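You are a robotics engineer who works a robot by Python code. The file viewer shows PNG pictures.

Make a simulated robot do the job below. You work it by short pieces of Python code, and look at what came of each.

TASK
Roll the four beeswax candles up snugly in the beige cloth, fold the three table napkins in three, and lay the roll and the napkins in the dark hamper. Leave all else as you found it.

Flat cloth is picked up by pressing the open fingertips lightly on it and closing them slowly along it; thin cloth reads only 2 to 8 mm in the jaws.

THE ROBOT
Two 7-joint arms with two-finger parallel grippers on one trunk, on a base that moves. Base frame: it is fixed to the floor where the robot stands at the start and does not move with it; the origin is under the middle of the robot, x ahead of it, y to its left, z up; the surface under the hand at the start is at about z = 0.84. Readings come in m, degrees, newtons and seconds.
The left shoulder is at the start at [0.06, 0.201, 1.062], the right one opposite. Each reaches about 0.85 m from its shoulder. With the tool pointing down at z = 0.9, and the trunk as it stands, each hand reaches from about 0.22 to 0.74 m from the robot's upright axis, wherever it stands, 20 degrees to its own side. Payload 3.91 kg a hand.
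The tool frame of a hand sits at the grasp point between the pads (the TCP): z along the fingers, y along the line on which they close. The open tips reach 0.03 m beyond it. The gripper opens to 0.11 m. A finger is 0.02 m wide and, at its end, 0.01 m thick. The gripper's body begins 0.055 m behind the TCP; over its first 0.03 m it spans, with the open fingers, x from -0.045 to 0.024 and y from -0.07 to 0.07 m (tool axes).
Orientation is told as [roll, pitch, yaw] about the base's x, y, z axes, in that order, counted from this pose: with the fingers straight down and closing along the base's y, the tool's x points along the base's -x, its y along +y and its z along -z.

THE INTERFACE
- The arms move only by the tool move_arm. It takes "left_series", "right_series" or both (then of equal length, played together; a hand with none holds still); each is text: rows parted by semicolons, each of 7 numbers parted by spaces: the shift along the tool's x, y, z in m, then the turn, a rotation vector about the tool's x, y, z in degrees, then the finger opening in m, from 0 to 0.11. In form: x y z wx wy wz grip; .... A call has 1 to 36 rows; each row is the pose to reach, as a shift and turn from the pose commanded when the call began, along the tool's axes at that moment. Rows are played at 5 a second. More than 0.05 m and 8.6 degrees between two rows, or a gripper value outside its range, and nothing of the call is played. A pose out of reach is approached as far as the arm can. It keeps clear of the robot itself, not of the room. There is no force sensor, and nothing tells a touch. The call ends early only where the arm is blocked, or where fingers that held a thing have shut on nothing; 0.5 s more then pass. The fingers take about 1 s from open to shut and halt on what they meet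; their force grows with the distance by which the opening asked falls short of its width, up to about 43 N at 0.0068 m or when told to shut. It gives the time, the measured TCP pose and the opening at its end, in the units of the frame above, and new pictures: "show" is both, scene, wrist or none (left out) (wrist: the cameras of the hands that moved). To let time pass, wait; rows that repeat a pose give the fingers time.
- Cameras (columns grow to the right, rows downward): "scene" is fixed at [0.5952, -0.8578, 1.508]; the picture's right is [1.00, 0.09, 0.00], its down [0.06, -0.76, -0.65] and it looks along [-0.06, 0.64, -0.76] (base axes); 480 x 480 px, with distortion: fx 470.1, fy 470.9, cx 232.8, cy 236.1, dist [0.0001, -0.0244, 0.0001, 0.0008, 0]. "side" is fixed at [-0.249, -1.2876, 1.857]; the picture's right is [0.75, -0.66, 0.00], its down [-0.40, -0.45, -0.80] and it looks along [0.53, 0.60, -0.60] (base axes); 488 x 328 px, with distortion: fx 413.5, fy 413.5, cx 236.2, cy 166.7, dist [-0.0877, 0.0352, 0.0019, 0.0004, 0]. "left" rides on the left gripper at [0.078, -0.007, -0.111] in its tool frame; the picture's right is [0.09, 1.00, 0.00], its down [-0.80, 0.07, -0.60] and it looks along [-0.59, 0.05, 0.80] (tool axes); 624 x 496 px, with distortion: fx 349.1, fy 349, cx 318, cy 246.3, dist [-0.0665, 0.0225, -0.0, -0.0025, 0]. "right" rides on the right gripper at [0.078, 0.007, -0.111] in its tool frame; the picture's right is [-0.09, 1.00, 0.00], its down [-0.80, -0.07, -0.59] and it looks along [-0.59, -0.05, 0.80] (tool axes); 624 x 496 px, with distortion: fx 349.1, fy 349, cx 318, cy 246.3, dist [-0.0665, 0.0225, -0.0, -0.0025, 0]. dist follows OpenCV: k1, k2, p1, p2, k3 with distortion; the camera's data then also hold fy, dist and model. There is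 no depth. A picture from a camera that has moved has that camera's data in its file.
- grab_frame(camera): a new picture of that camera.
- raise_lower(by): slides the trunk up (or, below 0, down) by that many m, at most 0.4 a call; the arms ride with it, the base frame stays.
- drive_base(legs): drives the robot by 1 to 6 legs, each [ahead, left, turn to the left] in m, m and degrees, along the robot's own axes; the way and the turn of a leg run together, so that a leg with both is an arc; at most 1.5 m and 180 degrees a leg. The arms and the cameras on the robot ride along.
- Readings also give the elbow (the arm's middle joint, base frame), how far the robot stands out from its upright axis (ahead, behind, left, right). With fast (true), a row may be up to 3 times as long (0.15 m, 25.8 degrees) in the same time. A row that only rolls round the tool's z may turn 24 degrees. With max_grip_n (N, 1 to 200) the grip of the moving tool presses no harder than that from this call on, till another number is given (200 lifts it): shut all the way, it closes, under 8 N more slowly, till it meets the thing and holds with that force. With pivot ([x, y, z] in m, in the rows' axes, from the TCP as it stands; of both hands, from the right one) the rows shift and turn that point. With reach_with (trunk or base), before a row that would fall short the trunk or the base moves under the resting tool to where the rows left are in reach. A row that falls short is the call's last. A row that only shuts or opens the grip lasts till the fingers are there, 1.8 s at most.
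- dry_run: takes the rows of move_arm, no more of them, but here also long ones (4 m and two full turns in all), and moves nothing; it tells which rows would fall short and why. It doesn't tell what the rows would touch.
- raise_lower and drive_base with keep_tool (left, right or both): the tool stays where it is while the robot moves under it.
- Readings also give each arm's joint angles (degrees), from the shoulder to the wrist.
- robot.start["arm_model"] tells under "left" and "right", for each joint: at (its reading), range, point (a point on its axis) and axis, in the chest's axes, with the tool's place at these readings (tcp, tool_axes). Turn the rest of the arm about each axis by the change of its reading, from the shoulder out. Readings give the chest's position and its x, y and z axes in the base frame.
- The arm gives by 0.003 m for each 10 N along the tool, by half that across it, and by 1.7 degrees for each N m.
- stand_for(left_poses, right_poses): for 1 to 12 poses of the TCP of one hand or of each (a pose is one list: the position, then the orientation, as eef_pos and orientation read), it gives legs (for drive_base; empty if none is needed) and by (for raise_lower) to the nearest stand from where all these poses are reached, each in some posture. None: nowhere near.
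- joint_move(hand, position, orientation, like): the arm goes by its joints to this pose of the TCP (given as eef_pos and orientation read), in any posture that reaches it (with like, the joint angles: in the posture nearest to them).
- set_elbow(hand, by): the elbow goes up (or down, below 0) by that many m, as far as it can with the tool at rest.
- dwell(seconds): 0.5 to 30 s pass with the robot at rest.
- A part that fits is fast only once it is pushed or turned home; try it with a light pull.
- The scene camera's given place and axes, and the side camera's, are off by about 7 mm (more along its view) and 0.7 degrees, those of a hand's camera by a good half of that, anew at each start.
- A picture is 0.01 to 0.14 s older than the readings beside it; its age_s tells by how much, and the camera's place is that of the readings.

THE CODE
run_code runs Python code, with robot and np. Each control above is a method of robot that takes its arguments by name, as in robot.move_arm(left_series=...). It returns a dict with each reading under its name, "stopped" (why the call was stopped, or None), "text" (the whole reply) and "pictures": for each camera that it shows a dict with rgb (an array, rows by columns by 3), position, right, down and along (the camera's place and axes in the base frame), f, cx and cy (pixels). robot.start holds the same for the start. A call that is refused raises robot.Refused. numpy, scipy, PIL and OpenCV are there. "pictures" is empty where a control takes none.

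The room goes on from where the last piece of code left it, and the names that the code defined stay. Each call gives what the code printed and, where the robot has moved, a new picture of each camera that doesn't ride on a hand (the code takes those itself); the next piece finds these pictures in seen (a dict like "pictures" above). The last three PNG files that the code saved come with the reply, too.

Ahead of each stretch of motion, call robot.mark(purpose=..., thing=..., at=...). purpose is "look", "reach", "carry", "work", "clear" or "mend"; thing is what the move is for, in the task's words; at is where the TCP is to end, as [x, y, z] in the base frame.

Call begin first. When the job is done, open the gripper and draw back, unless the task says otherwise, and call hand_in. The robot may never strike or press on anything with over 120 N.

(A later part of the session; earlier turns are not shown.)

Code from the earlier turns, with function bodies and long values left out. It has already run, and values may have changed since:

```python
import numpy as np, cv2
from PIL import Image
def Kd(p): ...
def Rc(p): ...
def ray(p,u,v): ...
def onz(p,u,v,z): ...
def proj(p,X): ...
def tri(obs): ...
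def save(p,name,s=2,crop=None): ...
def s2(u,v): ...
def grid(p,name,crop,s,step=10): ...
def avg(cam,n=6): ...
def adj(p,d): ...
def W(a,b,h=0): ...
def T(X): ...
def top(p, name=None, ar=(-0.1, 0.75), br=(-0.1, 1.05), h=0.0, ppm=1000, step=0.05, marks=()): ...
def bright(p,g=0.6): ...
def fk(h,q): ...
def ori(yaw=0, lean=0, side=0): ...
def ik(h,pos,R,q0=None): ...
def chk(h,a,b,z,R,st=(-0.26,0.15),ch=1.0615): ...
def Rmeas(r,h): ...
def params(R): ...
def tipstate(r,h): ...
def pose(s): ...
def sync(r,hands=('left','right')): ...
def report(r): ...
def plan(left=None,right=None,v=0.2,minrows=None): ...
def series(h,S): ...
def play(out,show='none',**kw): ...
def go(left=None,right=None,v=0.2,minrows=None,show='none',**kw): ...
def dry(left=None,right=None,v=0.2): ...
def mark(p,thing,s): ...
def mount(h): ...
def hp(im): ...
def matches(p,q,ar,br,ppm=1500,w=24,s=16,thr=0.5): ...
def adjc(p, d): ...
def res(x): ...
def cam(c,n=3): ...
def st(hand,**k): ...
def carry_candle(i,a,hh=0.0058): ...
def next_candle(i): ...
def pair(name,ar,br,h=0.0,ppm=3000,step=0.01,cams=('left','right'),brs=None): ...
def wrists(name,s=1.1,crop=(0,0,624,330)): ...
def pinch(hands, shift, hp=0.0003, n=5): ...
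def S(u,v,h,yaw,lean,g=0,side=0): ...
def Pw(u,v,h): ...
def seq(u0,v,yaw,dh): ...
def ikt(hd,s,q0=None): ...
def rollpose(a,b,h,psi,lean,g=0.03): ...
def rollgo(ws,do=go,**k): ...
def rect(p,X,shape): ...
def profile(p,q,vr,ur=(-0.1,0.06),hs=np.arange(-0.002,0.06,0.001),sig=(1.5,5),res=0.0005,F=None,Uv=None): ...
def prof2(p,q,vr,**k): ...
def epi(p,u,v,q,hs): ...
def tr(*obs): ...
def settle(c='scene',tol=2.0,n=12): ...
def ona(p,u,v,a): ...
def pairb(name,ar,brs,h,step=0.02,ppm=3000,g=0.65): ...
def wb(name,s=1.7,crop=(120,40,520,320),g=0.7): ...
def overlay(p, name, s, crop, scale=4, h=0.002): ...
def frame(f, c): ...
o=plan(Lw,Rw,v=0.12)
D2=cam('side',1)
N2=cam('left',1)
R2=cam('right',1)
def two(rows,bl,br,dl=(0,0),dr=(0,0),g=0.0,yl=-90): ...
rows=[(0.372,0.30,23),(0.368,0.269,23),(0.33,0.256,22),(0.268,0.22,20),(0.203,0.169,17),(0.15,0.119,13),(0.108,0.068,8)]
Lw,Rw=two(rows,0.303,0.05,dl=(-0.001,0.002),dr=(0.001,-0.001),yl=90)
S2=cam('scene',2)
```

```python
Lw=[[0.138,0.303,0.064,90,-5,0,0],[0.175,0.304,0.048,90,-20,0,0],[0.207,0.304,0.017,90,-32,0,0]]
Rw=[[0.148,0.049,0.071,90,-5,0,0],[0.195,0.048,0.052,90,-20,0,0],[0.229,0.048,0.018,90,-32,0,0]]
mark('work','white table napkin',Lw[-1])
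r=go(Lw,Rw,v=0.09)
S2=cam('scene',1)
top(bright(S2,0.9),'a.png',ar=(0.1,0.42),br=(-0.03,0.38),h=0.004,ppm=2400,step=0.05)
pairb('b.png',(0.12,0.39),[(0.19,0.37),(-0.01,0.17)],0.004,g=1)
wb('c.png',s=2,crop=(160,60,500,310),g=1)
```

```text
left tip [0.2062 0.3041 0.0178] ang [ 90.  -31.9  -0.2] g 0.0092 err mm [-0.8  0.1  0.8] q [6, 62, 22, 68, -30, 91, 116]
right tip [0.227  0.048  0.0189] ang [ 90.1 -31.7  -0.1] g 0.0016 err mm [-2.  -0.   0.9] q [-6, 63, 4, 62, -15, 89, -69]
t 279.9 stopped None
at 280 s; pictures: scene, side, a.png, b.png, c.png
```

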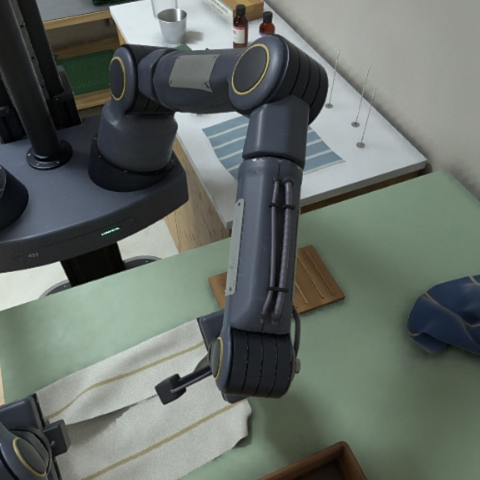

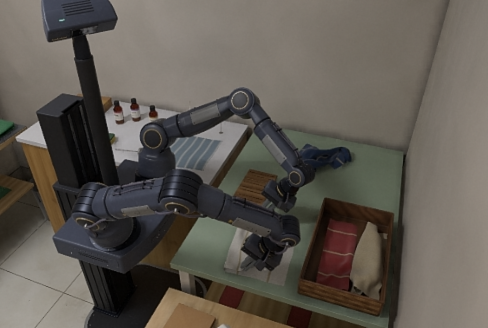

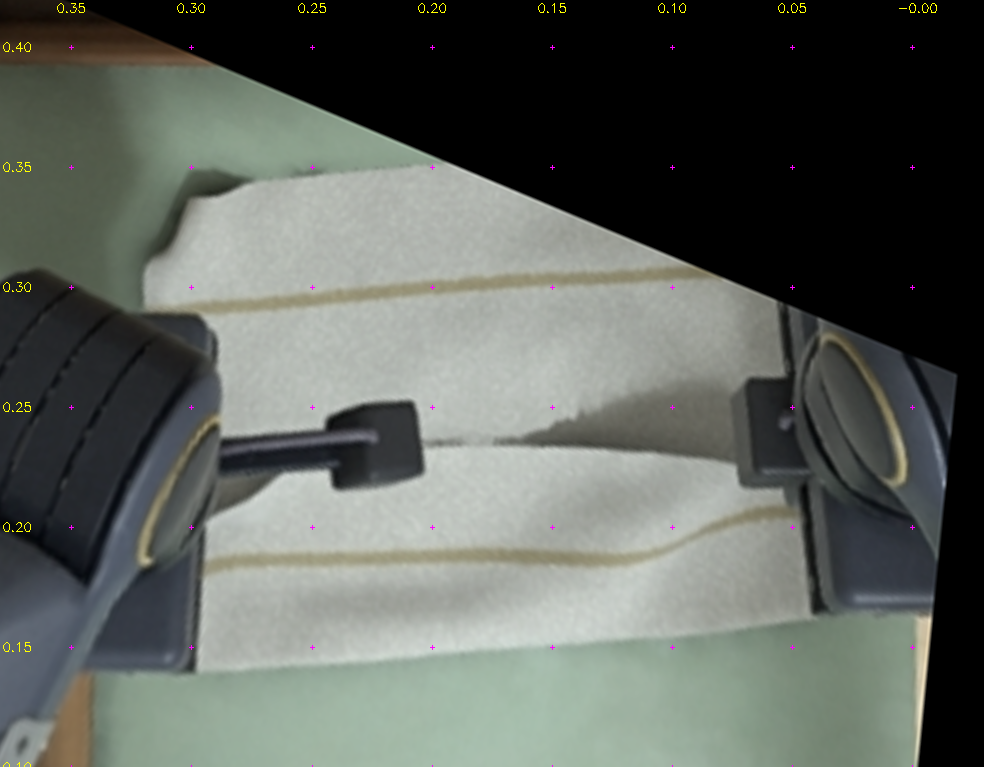

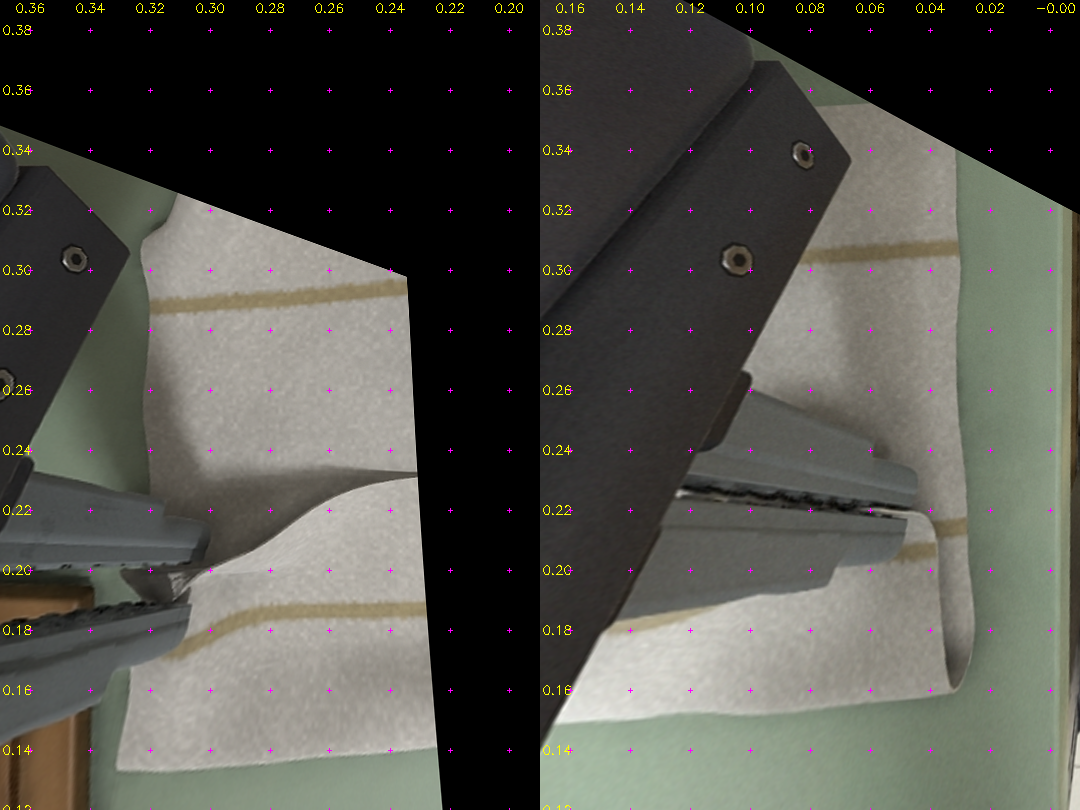

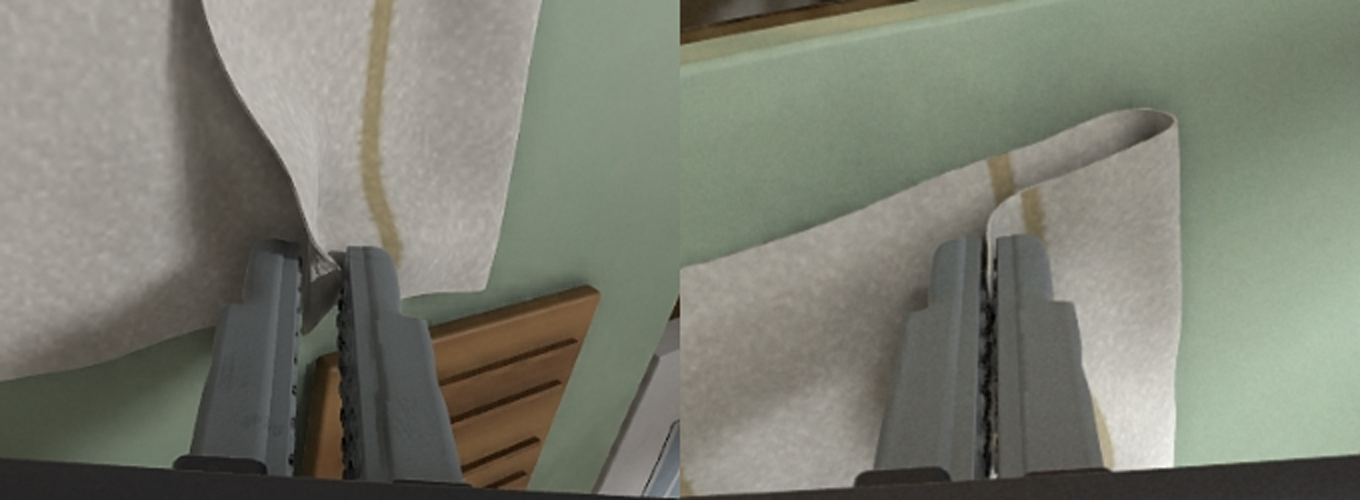

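```python
r=go([st('left',a=0.219,h=0.016,b=0.303)],[st('right',a=0.232,b=0.046)],v=0.04)
mark('clear','white table napkin',st('left',h=0.02))
r=go([st('left',g=0.022)],[st('right',g=0.014)],minrows=1)
S2=cam('scene',1)
top(bright(S2,0.9),'a.png',ar=(0.1,0.42),br=(-0.03,0.38),h=0.004,ppm=2400,step=0.05)
wb('c.png',s=2,crop=(160,60,500,310),g=1)
```

```text
left tip [0.2185 0.3029 0.0166] ang [ 90.  -31.9  -0.2] g 0.0092 err mm [-0.5 -0.1  0.6] q [6, 64, 23, 64, -31, 93, 115]
right tip [0.2305 0.0458 0.0184] ang [ 90.1 -31.6  -0.1] g 0.0016 err mm [-1.5 -0.2  0.4] q [-6, 64, 4, 62, -15, 90, -69]
t 280.7 stopped None
left tip [0.2184 0.3031 0.0162] ang [ 90.  -31.9  -0.2] g 0.0221 err mm [-0.6  0.1  0.2] q [6, 64, 23, 64, -31, 93, 115]
right tip [0.2301 0.0455 0.0188] ang [ 90.1 -31.7  -0.1] g 0.0138 err mm [-1.9 -0.5  0.8] q [-6, 64, 4, 62, -15, 90, -69]
t 281.9 stopped None
at 282 s; pictures: scene, side, a.png, c.png
```

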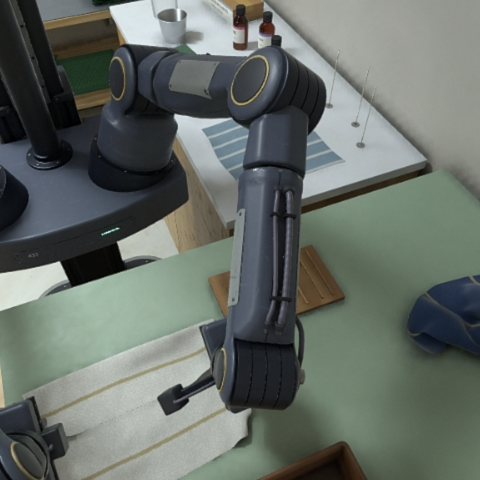

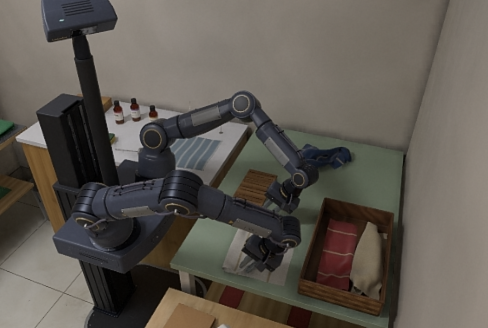

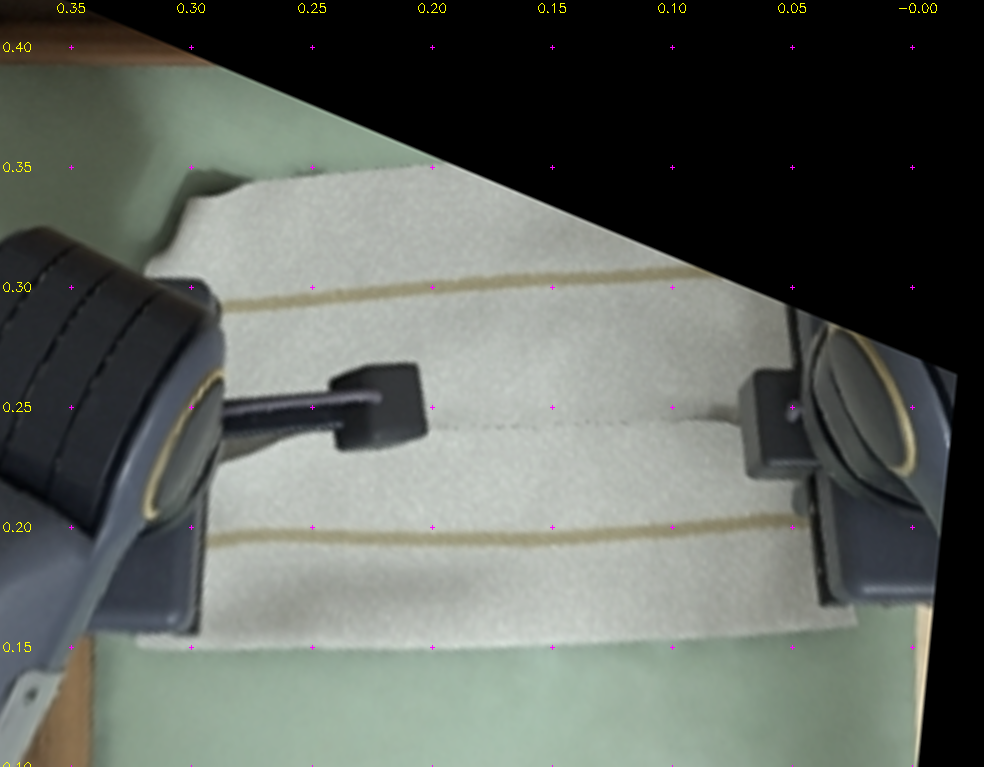

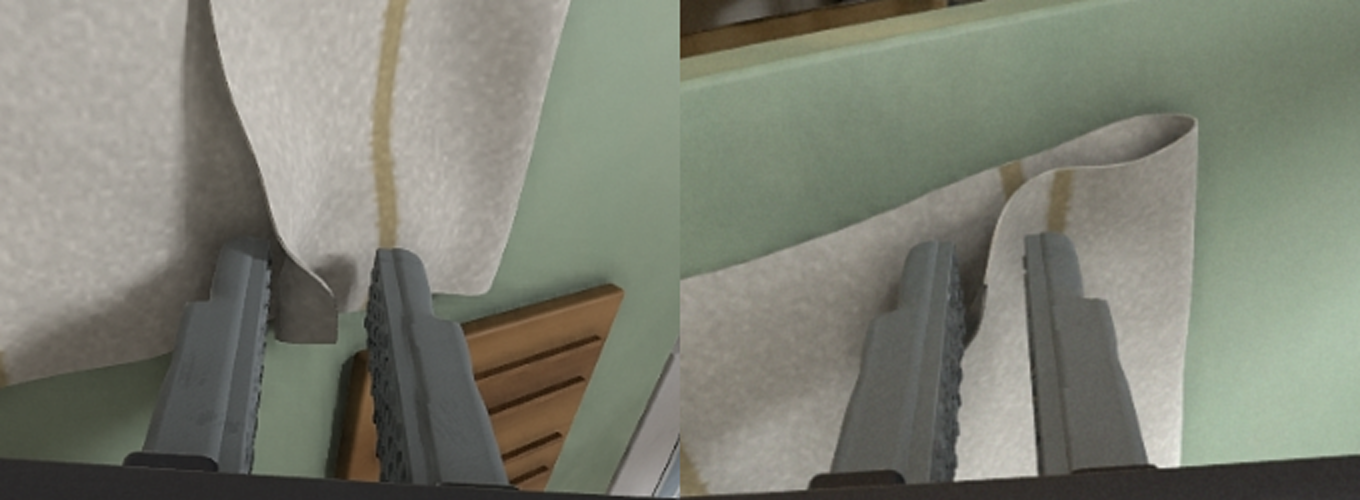

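```python
Lw=[[0.232,0.305,0.017,90,-18,0,0.026],[0.252,0.306,0.011,90,-5,0,0.03],[0.275,0.304,0.014,90,0,0,0.036],[0.318,0.29,0.04,90,0,0,0.043]]
Rw=[[0.243,0.045,0.019,90,-18,0,0.022],[0.262,0.044,0.012,90,-5,0,0.03],[0.287,0.044,0.015,90,0,0,0.036],[0.337,0.044,0.039,90,0,0,0.043]]
mark('work','white table napkin',Lw[2])
r=go(Lw,Rw,v=[0.05,0.05,0.06,0.1])
S2=cam('scene',1)
top(bright(S2,0.9),'a.png',ar=(0.1,0.42),br=(-0.03,0.38),h=0.003,ppm=2400,step=0.05)
pairb('b.png',(0.13,0.39),[(0.19,0.37),(-0.01,0.17)],0.002,g=1)
wb('c.png',s=2,crop=(160,60,500,310),g=1)
```

```text
left tip [0.3168 0.2894 0.0401] ang [89.9 -0.3 -0.2] g 0.043 err mm [-1.2 -0.6  0.1] q [3, 56, 23, 70, -42, 67, 120]
right tip [0.335  0.044  0.0397] ang [90.1 -0.1 -0.3] g 0.0414 err mm [-2.   0.   0.7] q [-9, 56, 2, 67, -24, 63, -66]
t 284.2 stopped None
at 284 s; pictures: scene, side, a.png, b.png, c.png
```

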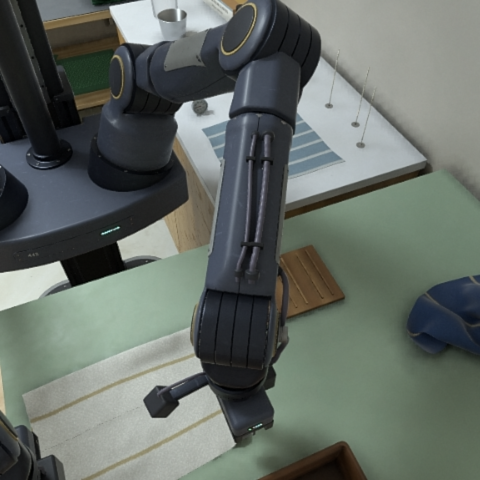

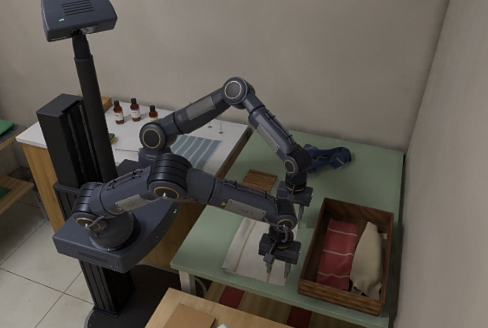

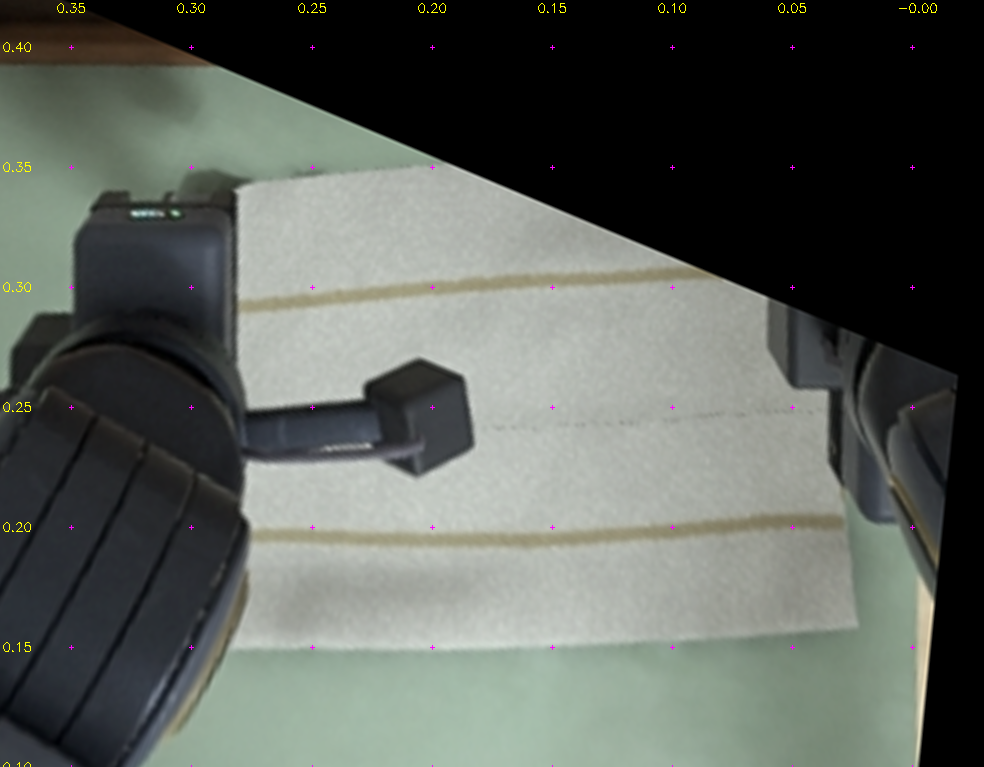

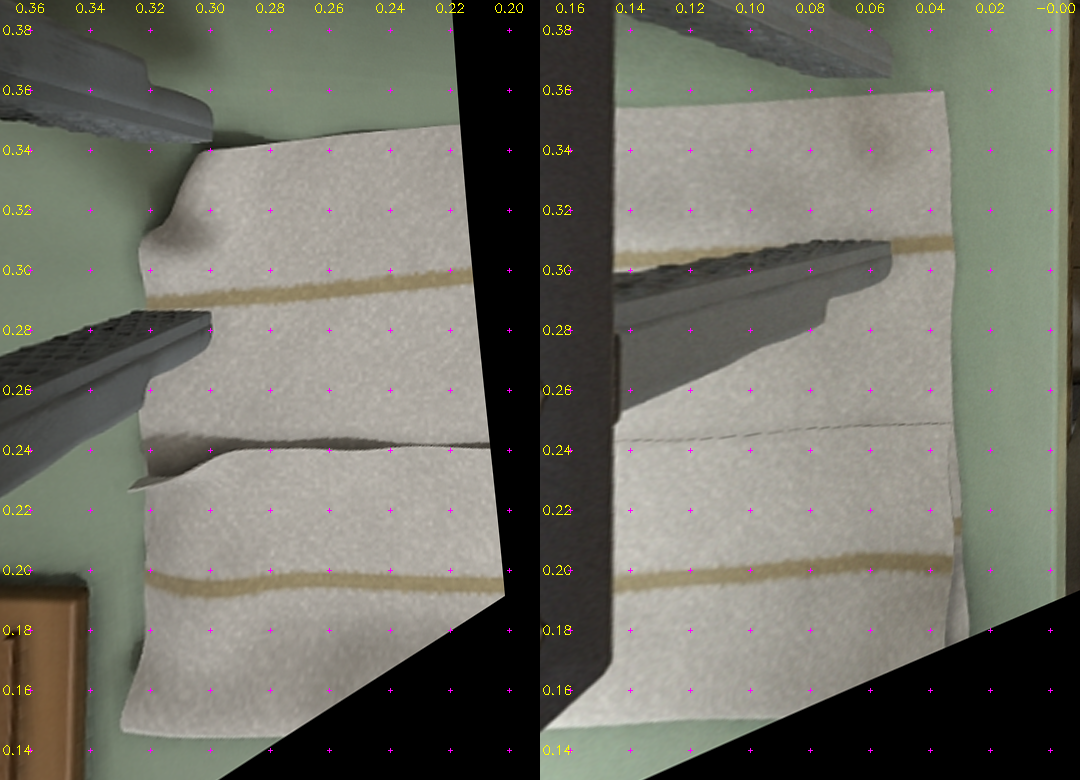

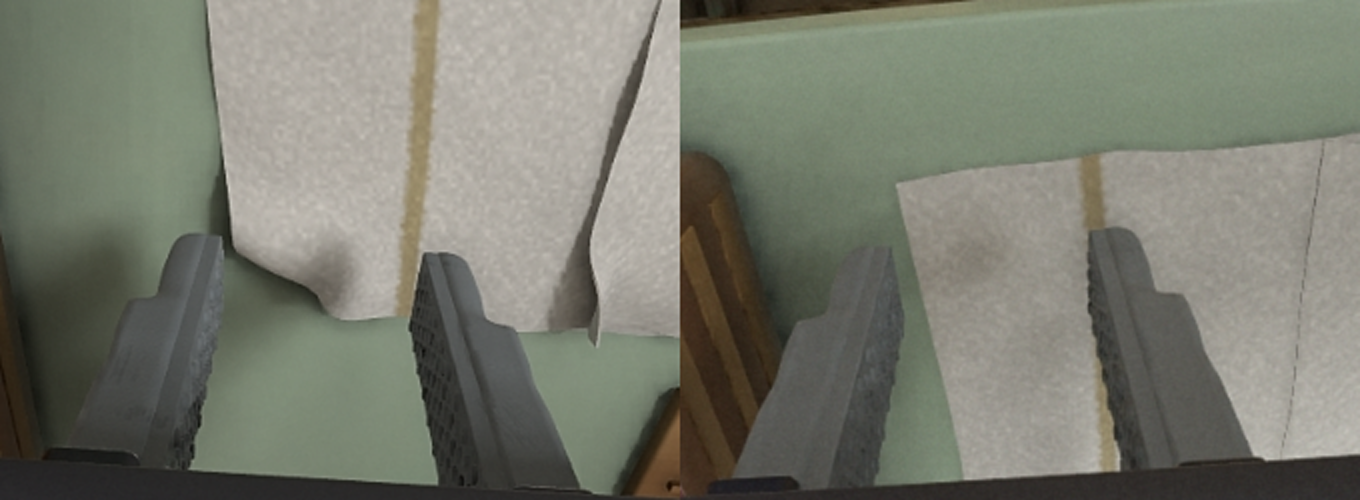

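```python
mark('reach','far edge of the white table napkin',[0.3235,0.283,0,90,0,0,0])
r=go([[0.3235,0.284,0.018,90,0,0,0.043],[0.3235,0.284,-0.001,90,0,0,0.043]],[[0.3425,0.046,0.017,90,0,0,0.044],[0.3425,0.046,-0.0015,90,0,0,0.044]],v=[0.08,0.05])
mark('work','far edge of the white table napkin',[0.303,0.284,-0.001,90,0,0,0])
r=pinch(['left','right'],(-0.0205,0),hp=None,n=8)
wb('c.png',s=2,crop=(160,60,500,310),g=1)
```

```text
left tip [0.3225 0.2838 0.002 ] ang [89.9 -0.2 -0.2] g 0.043 err mm [-1.  -0.2  3. ] q [3, 60, 22, 69, -44, 64, 121]
right tip [0.341  0.0459 0.0017] ang [90.1 -0.1 -0.1] g 0.0446 err mm [-1.5 -0.1  3.2] q [-8, 60, 1, 65, -24, 60, -66]
t 285.3 stopped None
left tip [0.3032 0.2834 0.0021] ang [89.8  0.2 -0.1] g 0.0018 err mm [ 0.2 -0.6  3.1] q [3, 58, 22, 75, -44, 61, 124]
right tip [0.321  0.0459 0.0018] ang [90.   0.1 -0.1] g 0.0044 err mm [-1.  -0.1  3.3] q [-9, 57, 1, 72, -25, 57, -64]
t 287.3 stopped None
at 287 s; pictures: scene, side, c.png
```

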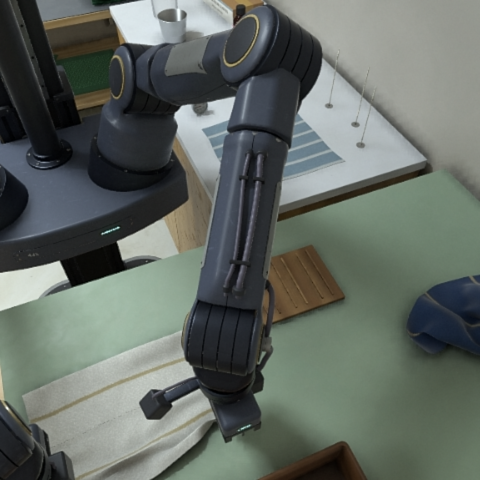

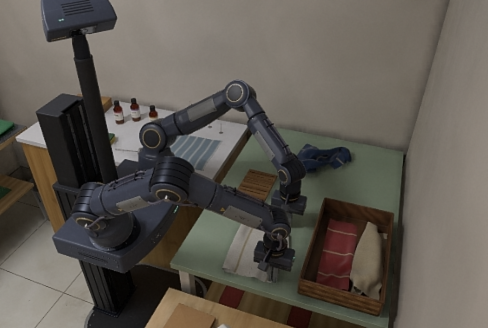

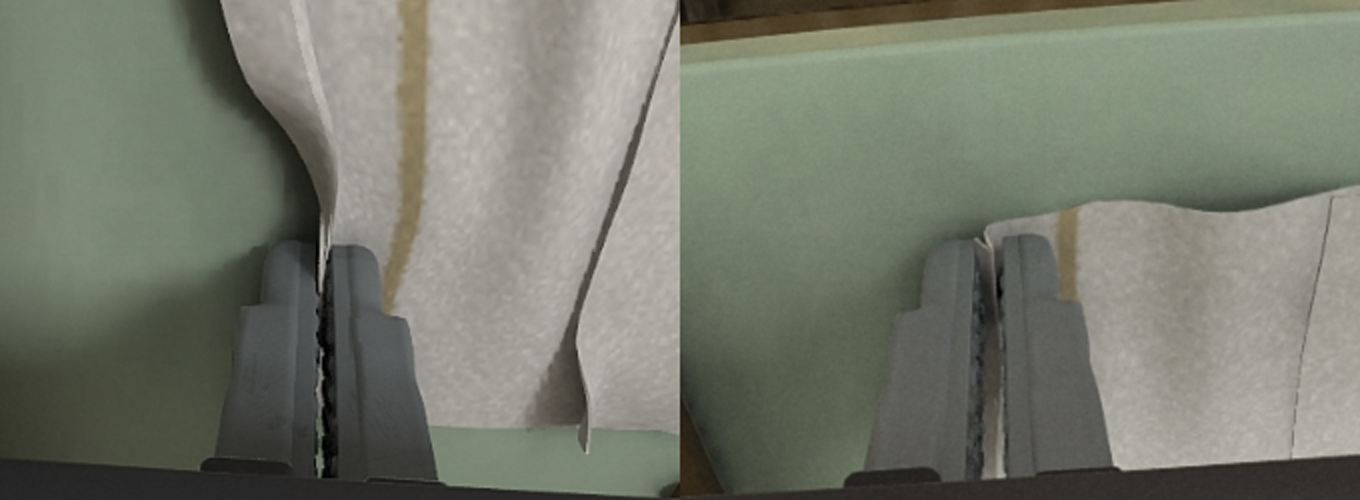

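```python
Lw=[[0.294,0.284,0.025,90,0,0,0],[0.256,0.284,0.05,90,5,0,0],[0.215,0.284,0.04,90,10,0,0],[0.19,0.284,0.017,90,13,0,0]]
Rw=[[0.311,0.046,0.024,90,0,0,0],[0.271,0.045,0.049,90,6,0,0],[0.229,0.044,0.039,90,12,0,0],[0.202,0.043,0.016,90,16,0,0]]
dry(Lw,Rw)
mark('work','white table napkin',Lw[-1])
r=go(Lw,Rw,v=0.07)
S2=cam('scene',1)
top(bright(S2,1),'a.png',ar=(0.1,0.32),br=(-0.03,0.38),h=0.006,ppm=2600,step=0.05)
pairb('b.png',(0.11,0.30),[(0.19,0.36),(-0.01,0.16)],0.005,g=1,ppm=3300)
wb('c.png',s=2,crop=(160,60,500,310),g=1)
```

```text
5 rows: every row is in reach
left tip [0.1888 0.284  0.0174] ang [90.1 12.7 -0.1] g 0.0018 err mm [-1.2 -0.   0.4] q [-2, 38, 14, 114, -60, 35, 151]
right tip [0.2006 0.0429 0.0168] ang [90.2 16.1 -0.1] g 0.0018 err mm [-1.4 -0.1  0.8] q [-28, 38, -16, 116, -41, 21, -38]
t 290.2 stopped None
at 290 s; pictures: scene, side, a.png, b.png, c.png
```

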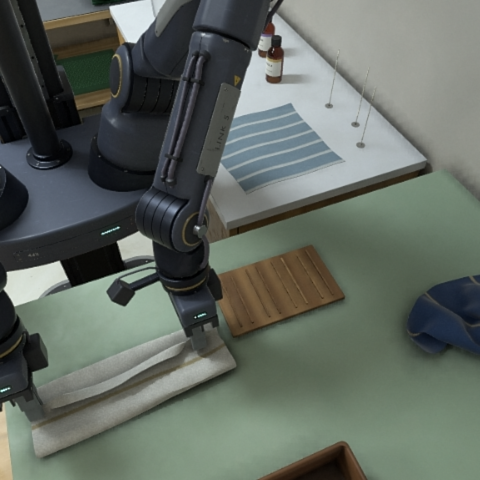

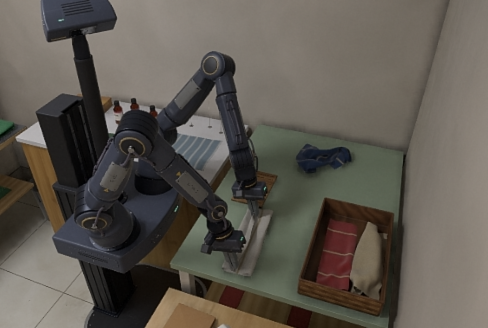

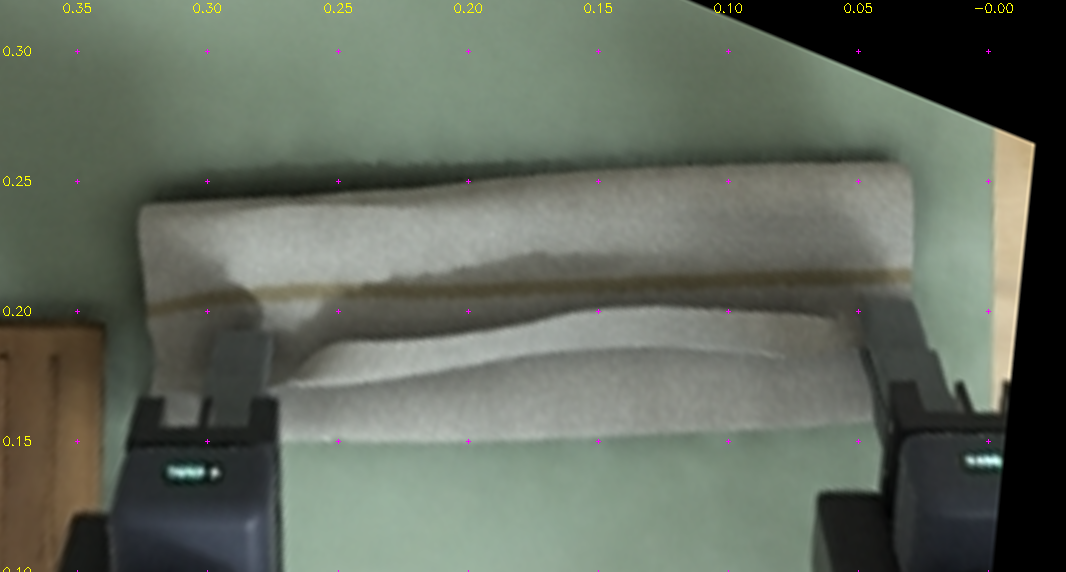

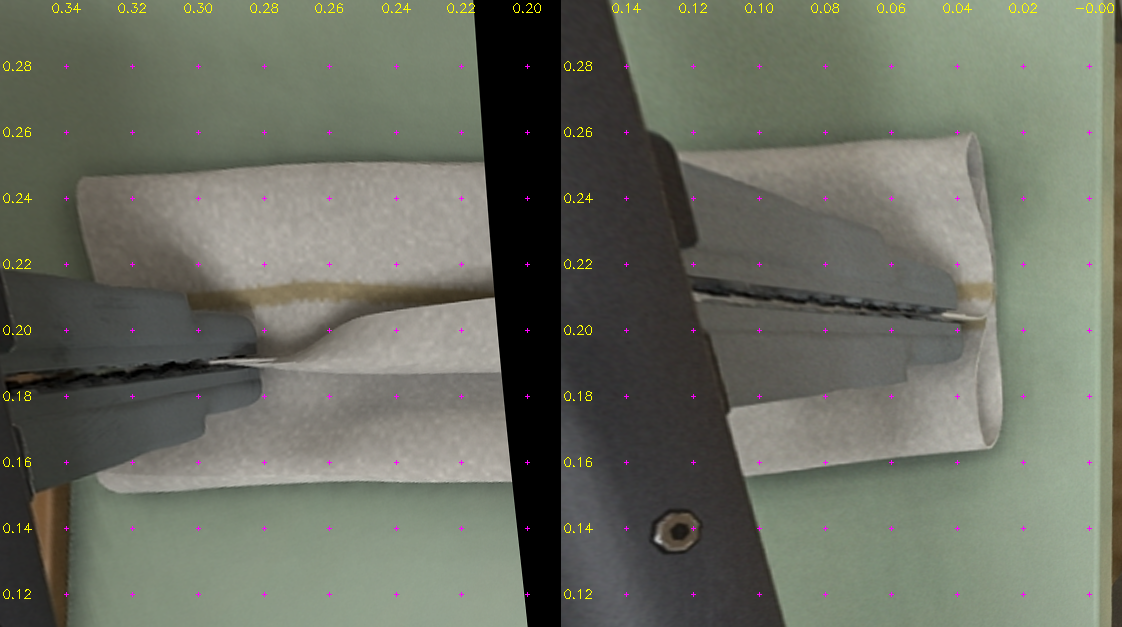

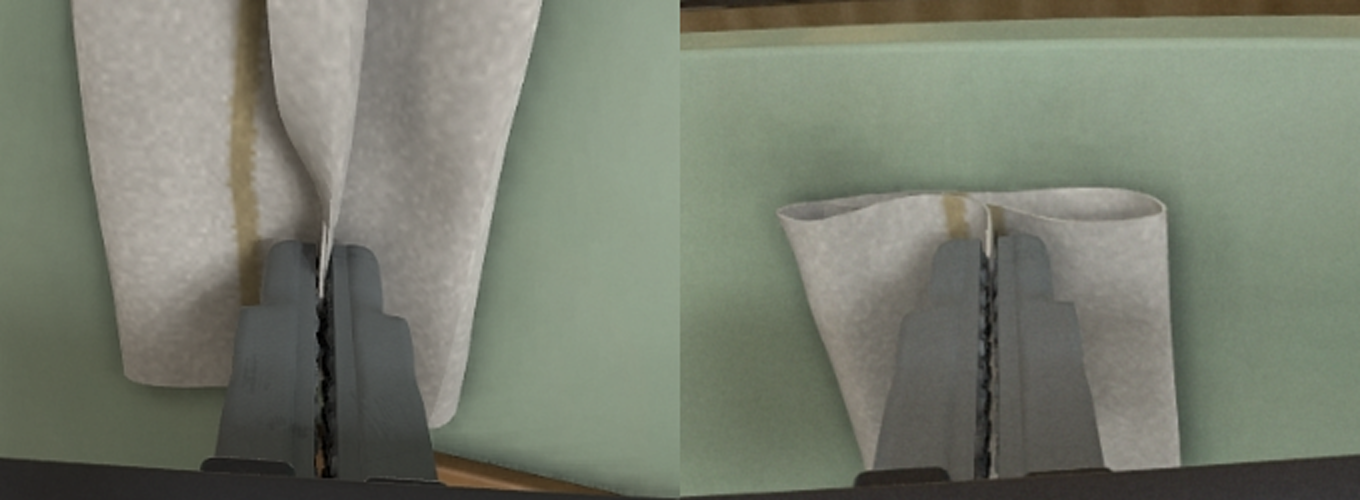

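```python
mark('clear','white table napkin',st('left',h=0.02))
r=go([st('left',g=0.016)],[st('right',g=0.016)],minrows=1)
wb('a.png',s=2,crop=(160,60,500,310),g=1)
Lw=[[0.174,0.284,0.014,90,6,0,0.032],[0.143,0.285,0.014,90,0,0,0.042]]
Rw=[[0.186,0.044,0.013,90,8,0,0.032],[0.155,0.044,0.013,90,0,0,0.042]]
mark('work','white table napkin',Lw[-1])
r=go(Lw,Rw,v=0.04)
S2=cam('scene',1)
top(bright(S2,1),'b.png',ar=(0.1,0.32),br=(-0.03,0.38),h=0.006,ppm=2600,step=0.05)
wb('c.png',s=2,crop=(160,60,500,310),g=1)
```

```text
left tip [0.1892 0.284  0.0174] ang [90.1 13.1 -0.3] g 0.0159 err mm [-0.8 -0.   0.4] q [-2, 38, 14, 115, -61, 35, 152]
right tip [0.2    0.0435 0.017 ] ang [90.2 16.  -0.1] g 0.0159 err mm [-2.   0.5  1. ] q [-28, 38, -16, 116, -41, 21, -38]
t 291.1 stopped None
left tip [0.1416 0.2849 0.0146] ang [90.  -0.2 -0.1] g 0.0419 err mm [-1.4 -0.1  0.6] q [4, 39, 21, 113, -48, 46, 141]
right tip [0.1529 0.044  0.014 ] ang [90.1  0.2 -0.1] g 0.0423 err mm [-2.1 -0.   1. ] q [-17, 38, -3, 112, -29, 38, -50]
t 292.8 stopped None
at 293 s; pictures: scene, side, a.png, b.png, c.png
```

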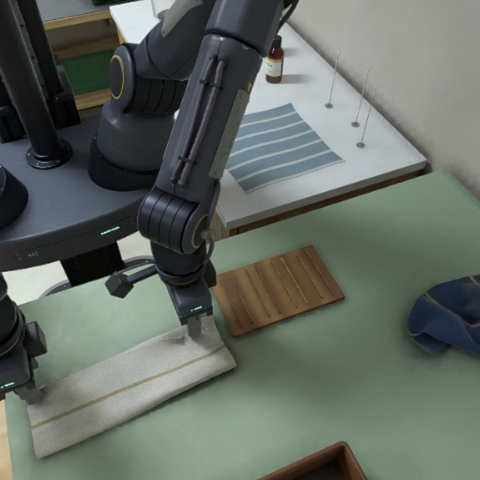

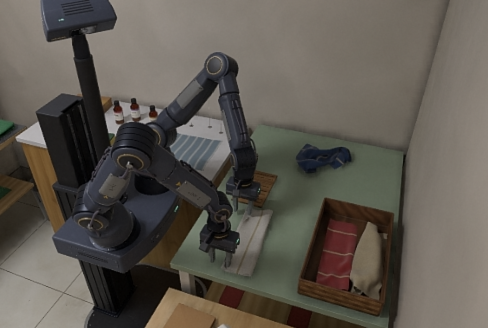

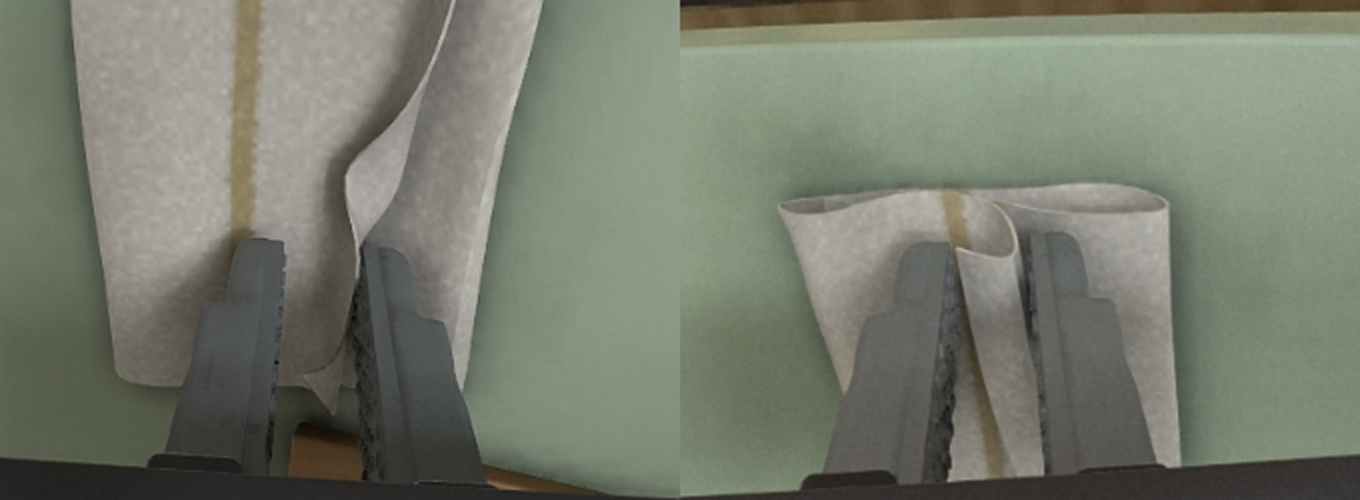

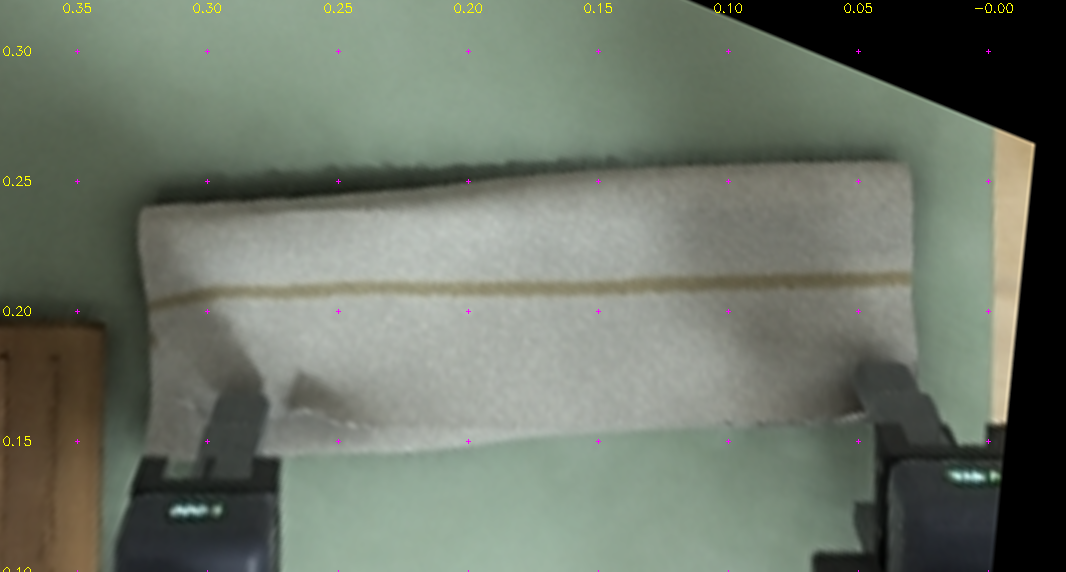

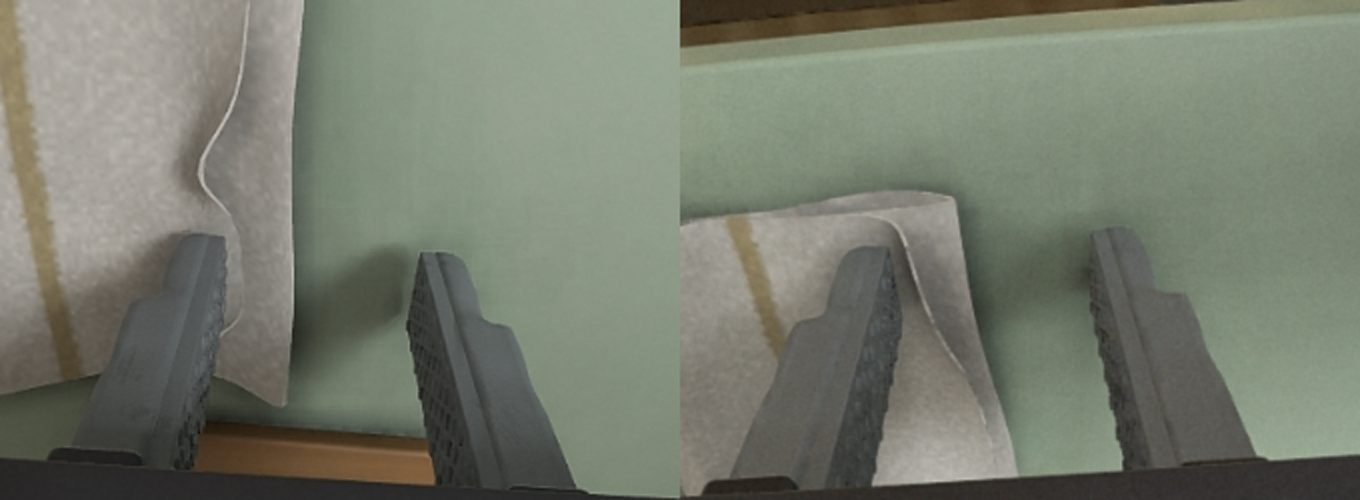

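```python
Lw=[[0.143,0.29,0.033,90,0,0,0.042],[0.161,0.303,0.026,90,2,0,0.042]]
Rw=[[0.16,0.044,0.032,90,0,0,0.042],[0.181,0.045,0.025,90,2,0,0.042]]
mark('reach','white table napkin',[0.161,0.303,0.001,90,3,0,0])
r=go(Lw,Rw,v=0.06)
S2=cam('scene',1)
top(bright(S2,1),'a.png',ar=(0.1,0.32),br=(-0.03,0.38),h=0.006,ppm=2600,step=0.05)
pairb('b.png',(0.11,0.30),[(0.19,0.36),(-0.01,0.16)],0.005,g=1,ppm=3300)
wb('c.png',s=2,crop=(160,60,500,310),g=1)
```

```text
left tip [0.1606 0.3035 0.0261] ang [90.   1.9 -0.1] g 0.0419 err mm [-0.4  0.5  0.1] q [6, 37, 21, 112, -47, 46, 136]
right tip [0.1794 0.0447 0.0256] ang [90.1  2.  -0.1] g 0.0423 err mm [-1.6 -0.3  0.6] q [-16, 38, -3, 108, -29, 40, -52]
t 294.1 stopped None
at 294 s; pictures: scene, side, a.png, b.png, c.png
```

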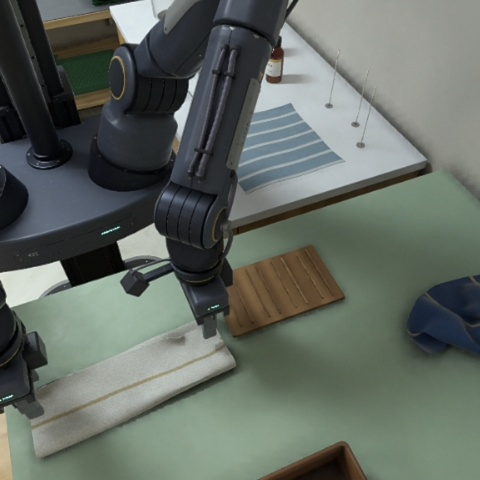

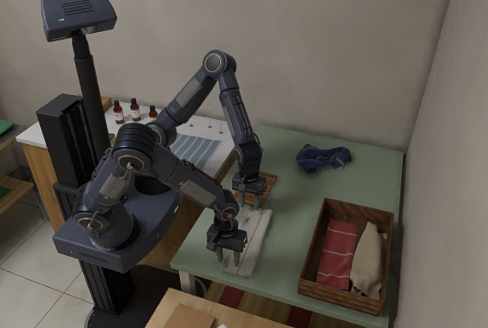

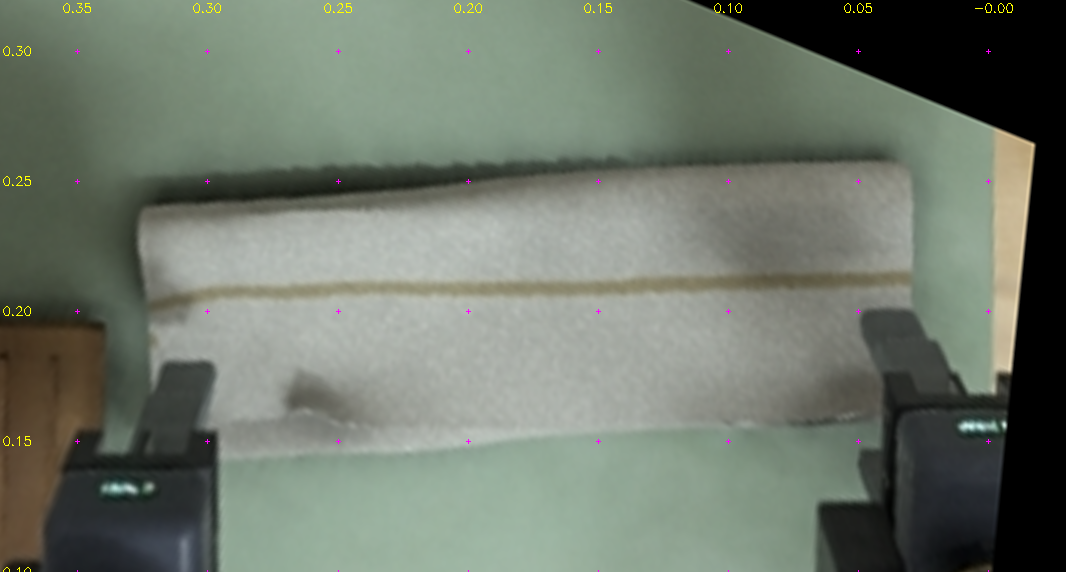

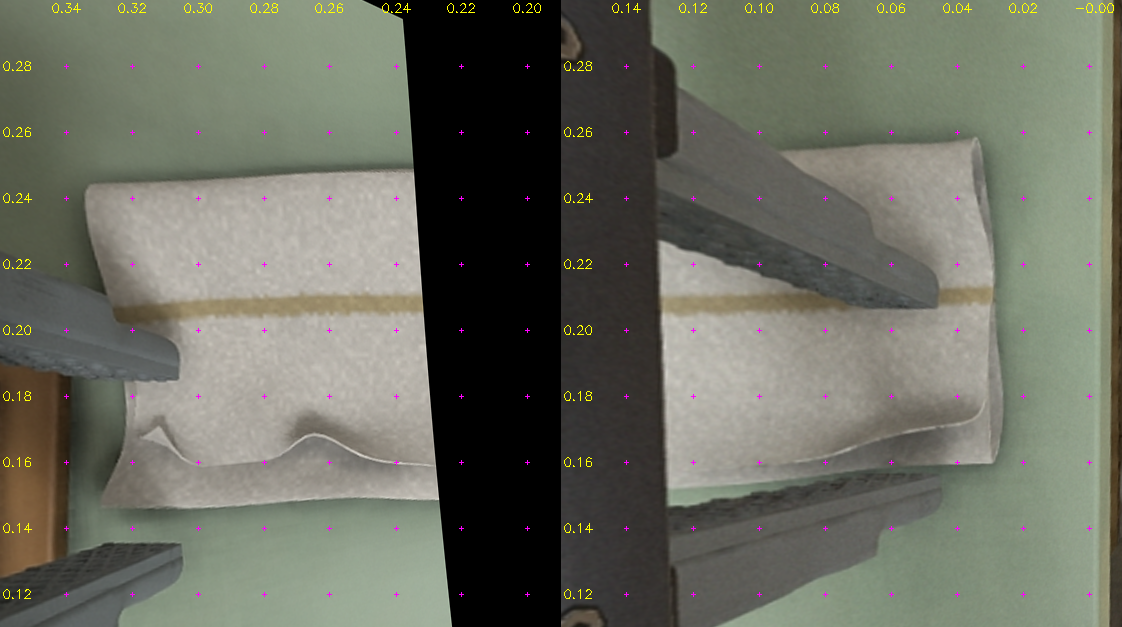

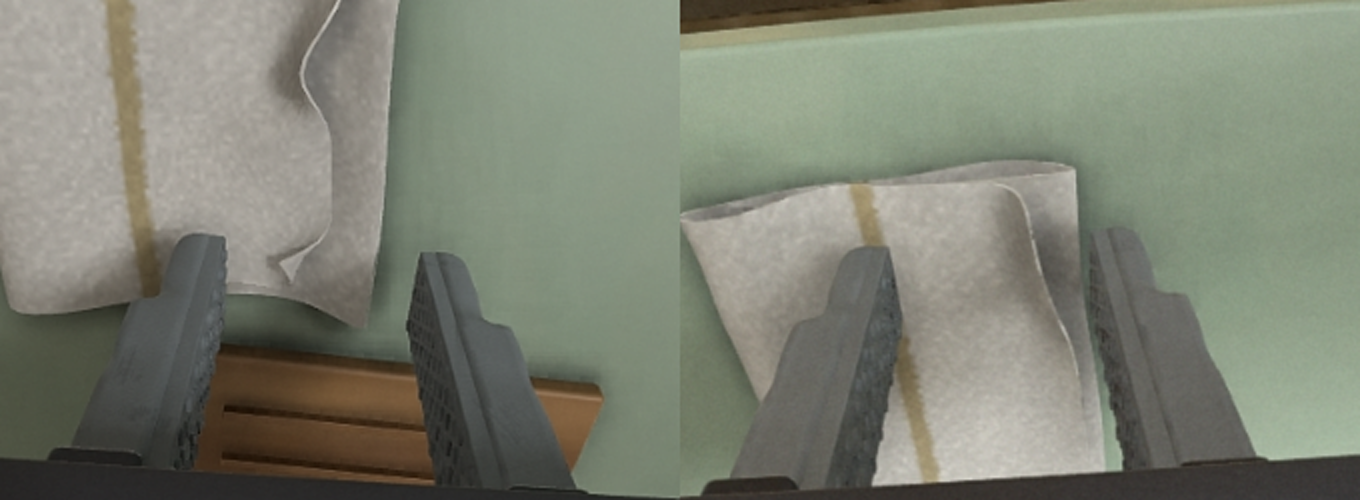

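```python
r=go([[0.1655,0.296,0.016,90,3,0,0.042],[0.1655,0.295,0.0003,90,3,0,0.042]],[[0.18,0.046,0.015,90,3,0,0.042],[0.18,0.046,-0.0002,90,3,0,0.042]],v=0.05)
mark('work','white table napkin',[0.184,0.295,0.0005,90,3,0,0])
r=pinch(['left','right'],(0.0185,0),hp=None,n=8)
wb('c.png',s=2,crop=(160,60,500,310),g=1)
S2=cam('scene',1)
top(bright(S2,1),'a.png',ar=(0.1,0.32),br=(-0.03,0.38),h=0.006,ppm=2600,step=0.05)
```

```text
left tip [0.1648 0.2951 0.0025] ang [90.  3. -0.] g 0.0416 err mm [-0.7  0.1  2.2] q [3, 40, 18, 112, -51, 42, 141]
right tip [0.1775 0.0458 0.0023] ang [90.1  3.   0. ] g 0.0423 err mm [-2.5 -0.2  2.5] q [-17, 41, -4, 109, -31, 35, -49]
t 295.1 stopped None
left tip [0.1827 0.2942 0.004 ] ang [89.9  3.4 -0. ] g 0.0067 err mm [-1.3 -0.8  3.7] q [4, 42, 19, 108, -51, 44, 139]
right tip [0.1962 0.0466 0.0029] ang [90.3  3.4  0.2] g 0.0025 err mm [-2.3  0.6  3.1] q [-16, 42, -4, 106, -30, 37, -51]
t 297.1 stopped None
at 297 s; pictures: scene, side, c.png, a.png
```

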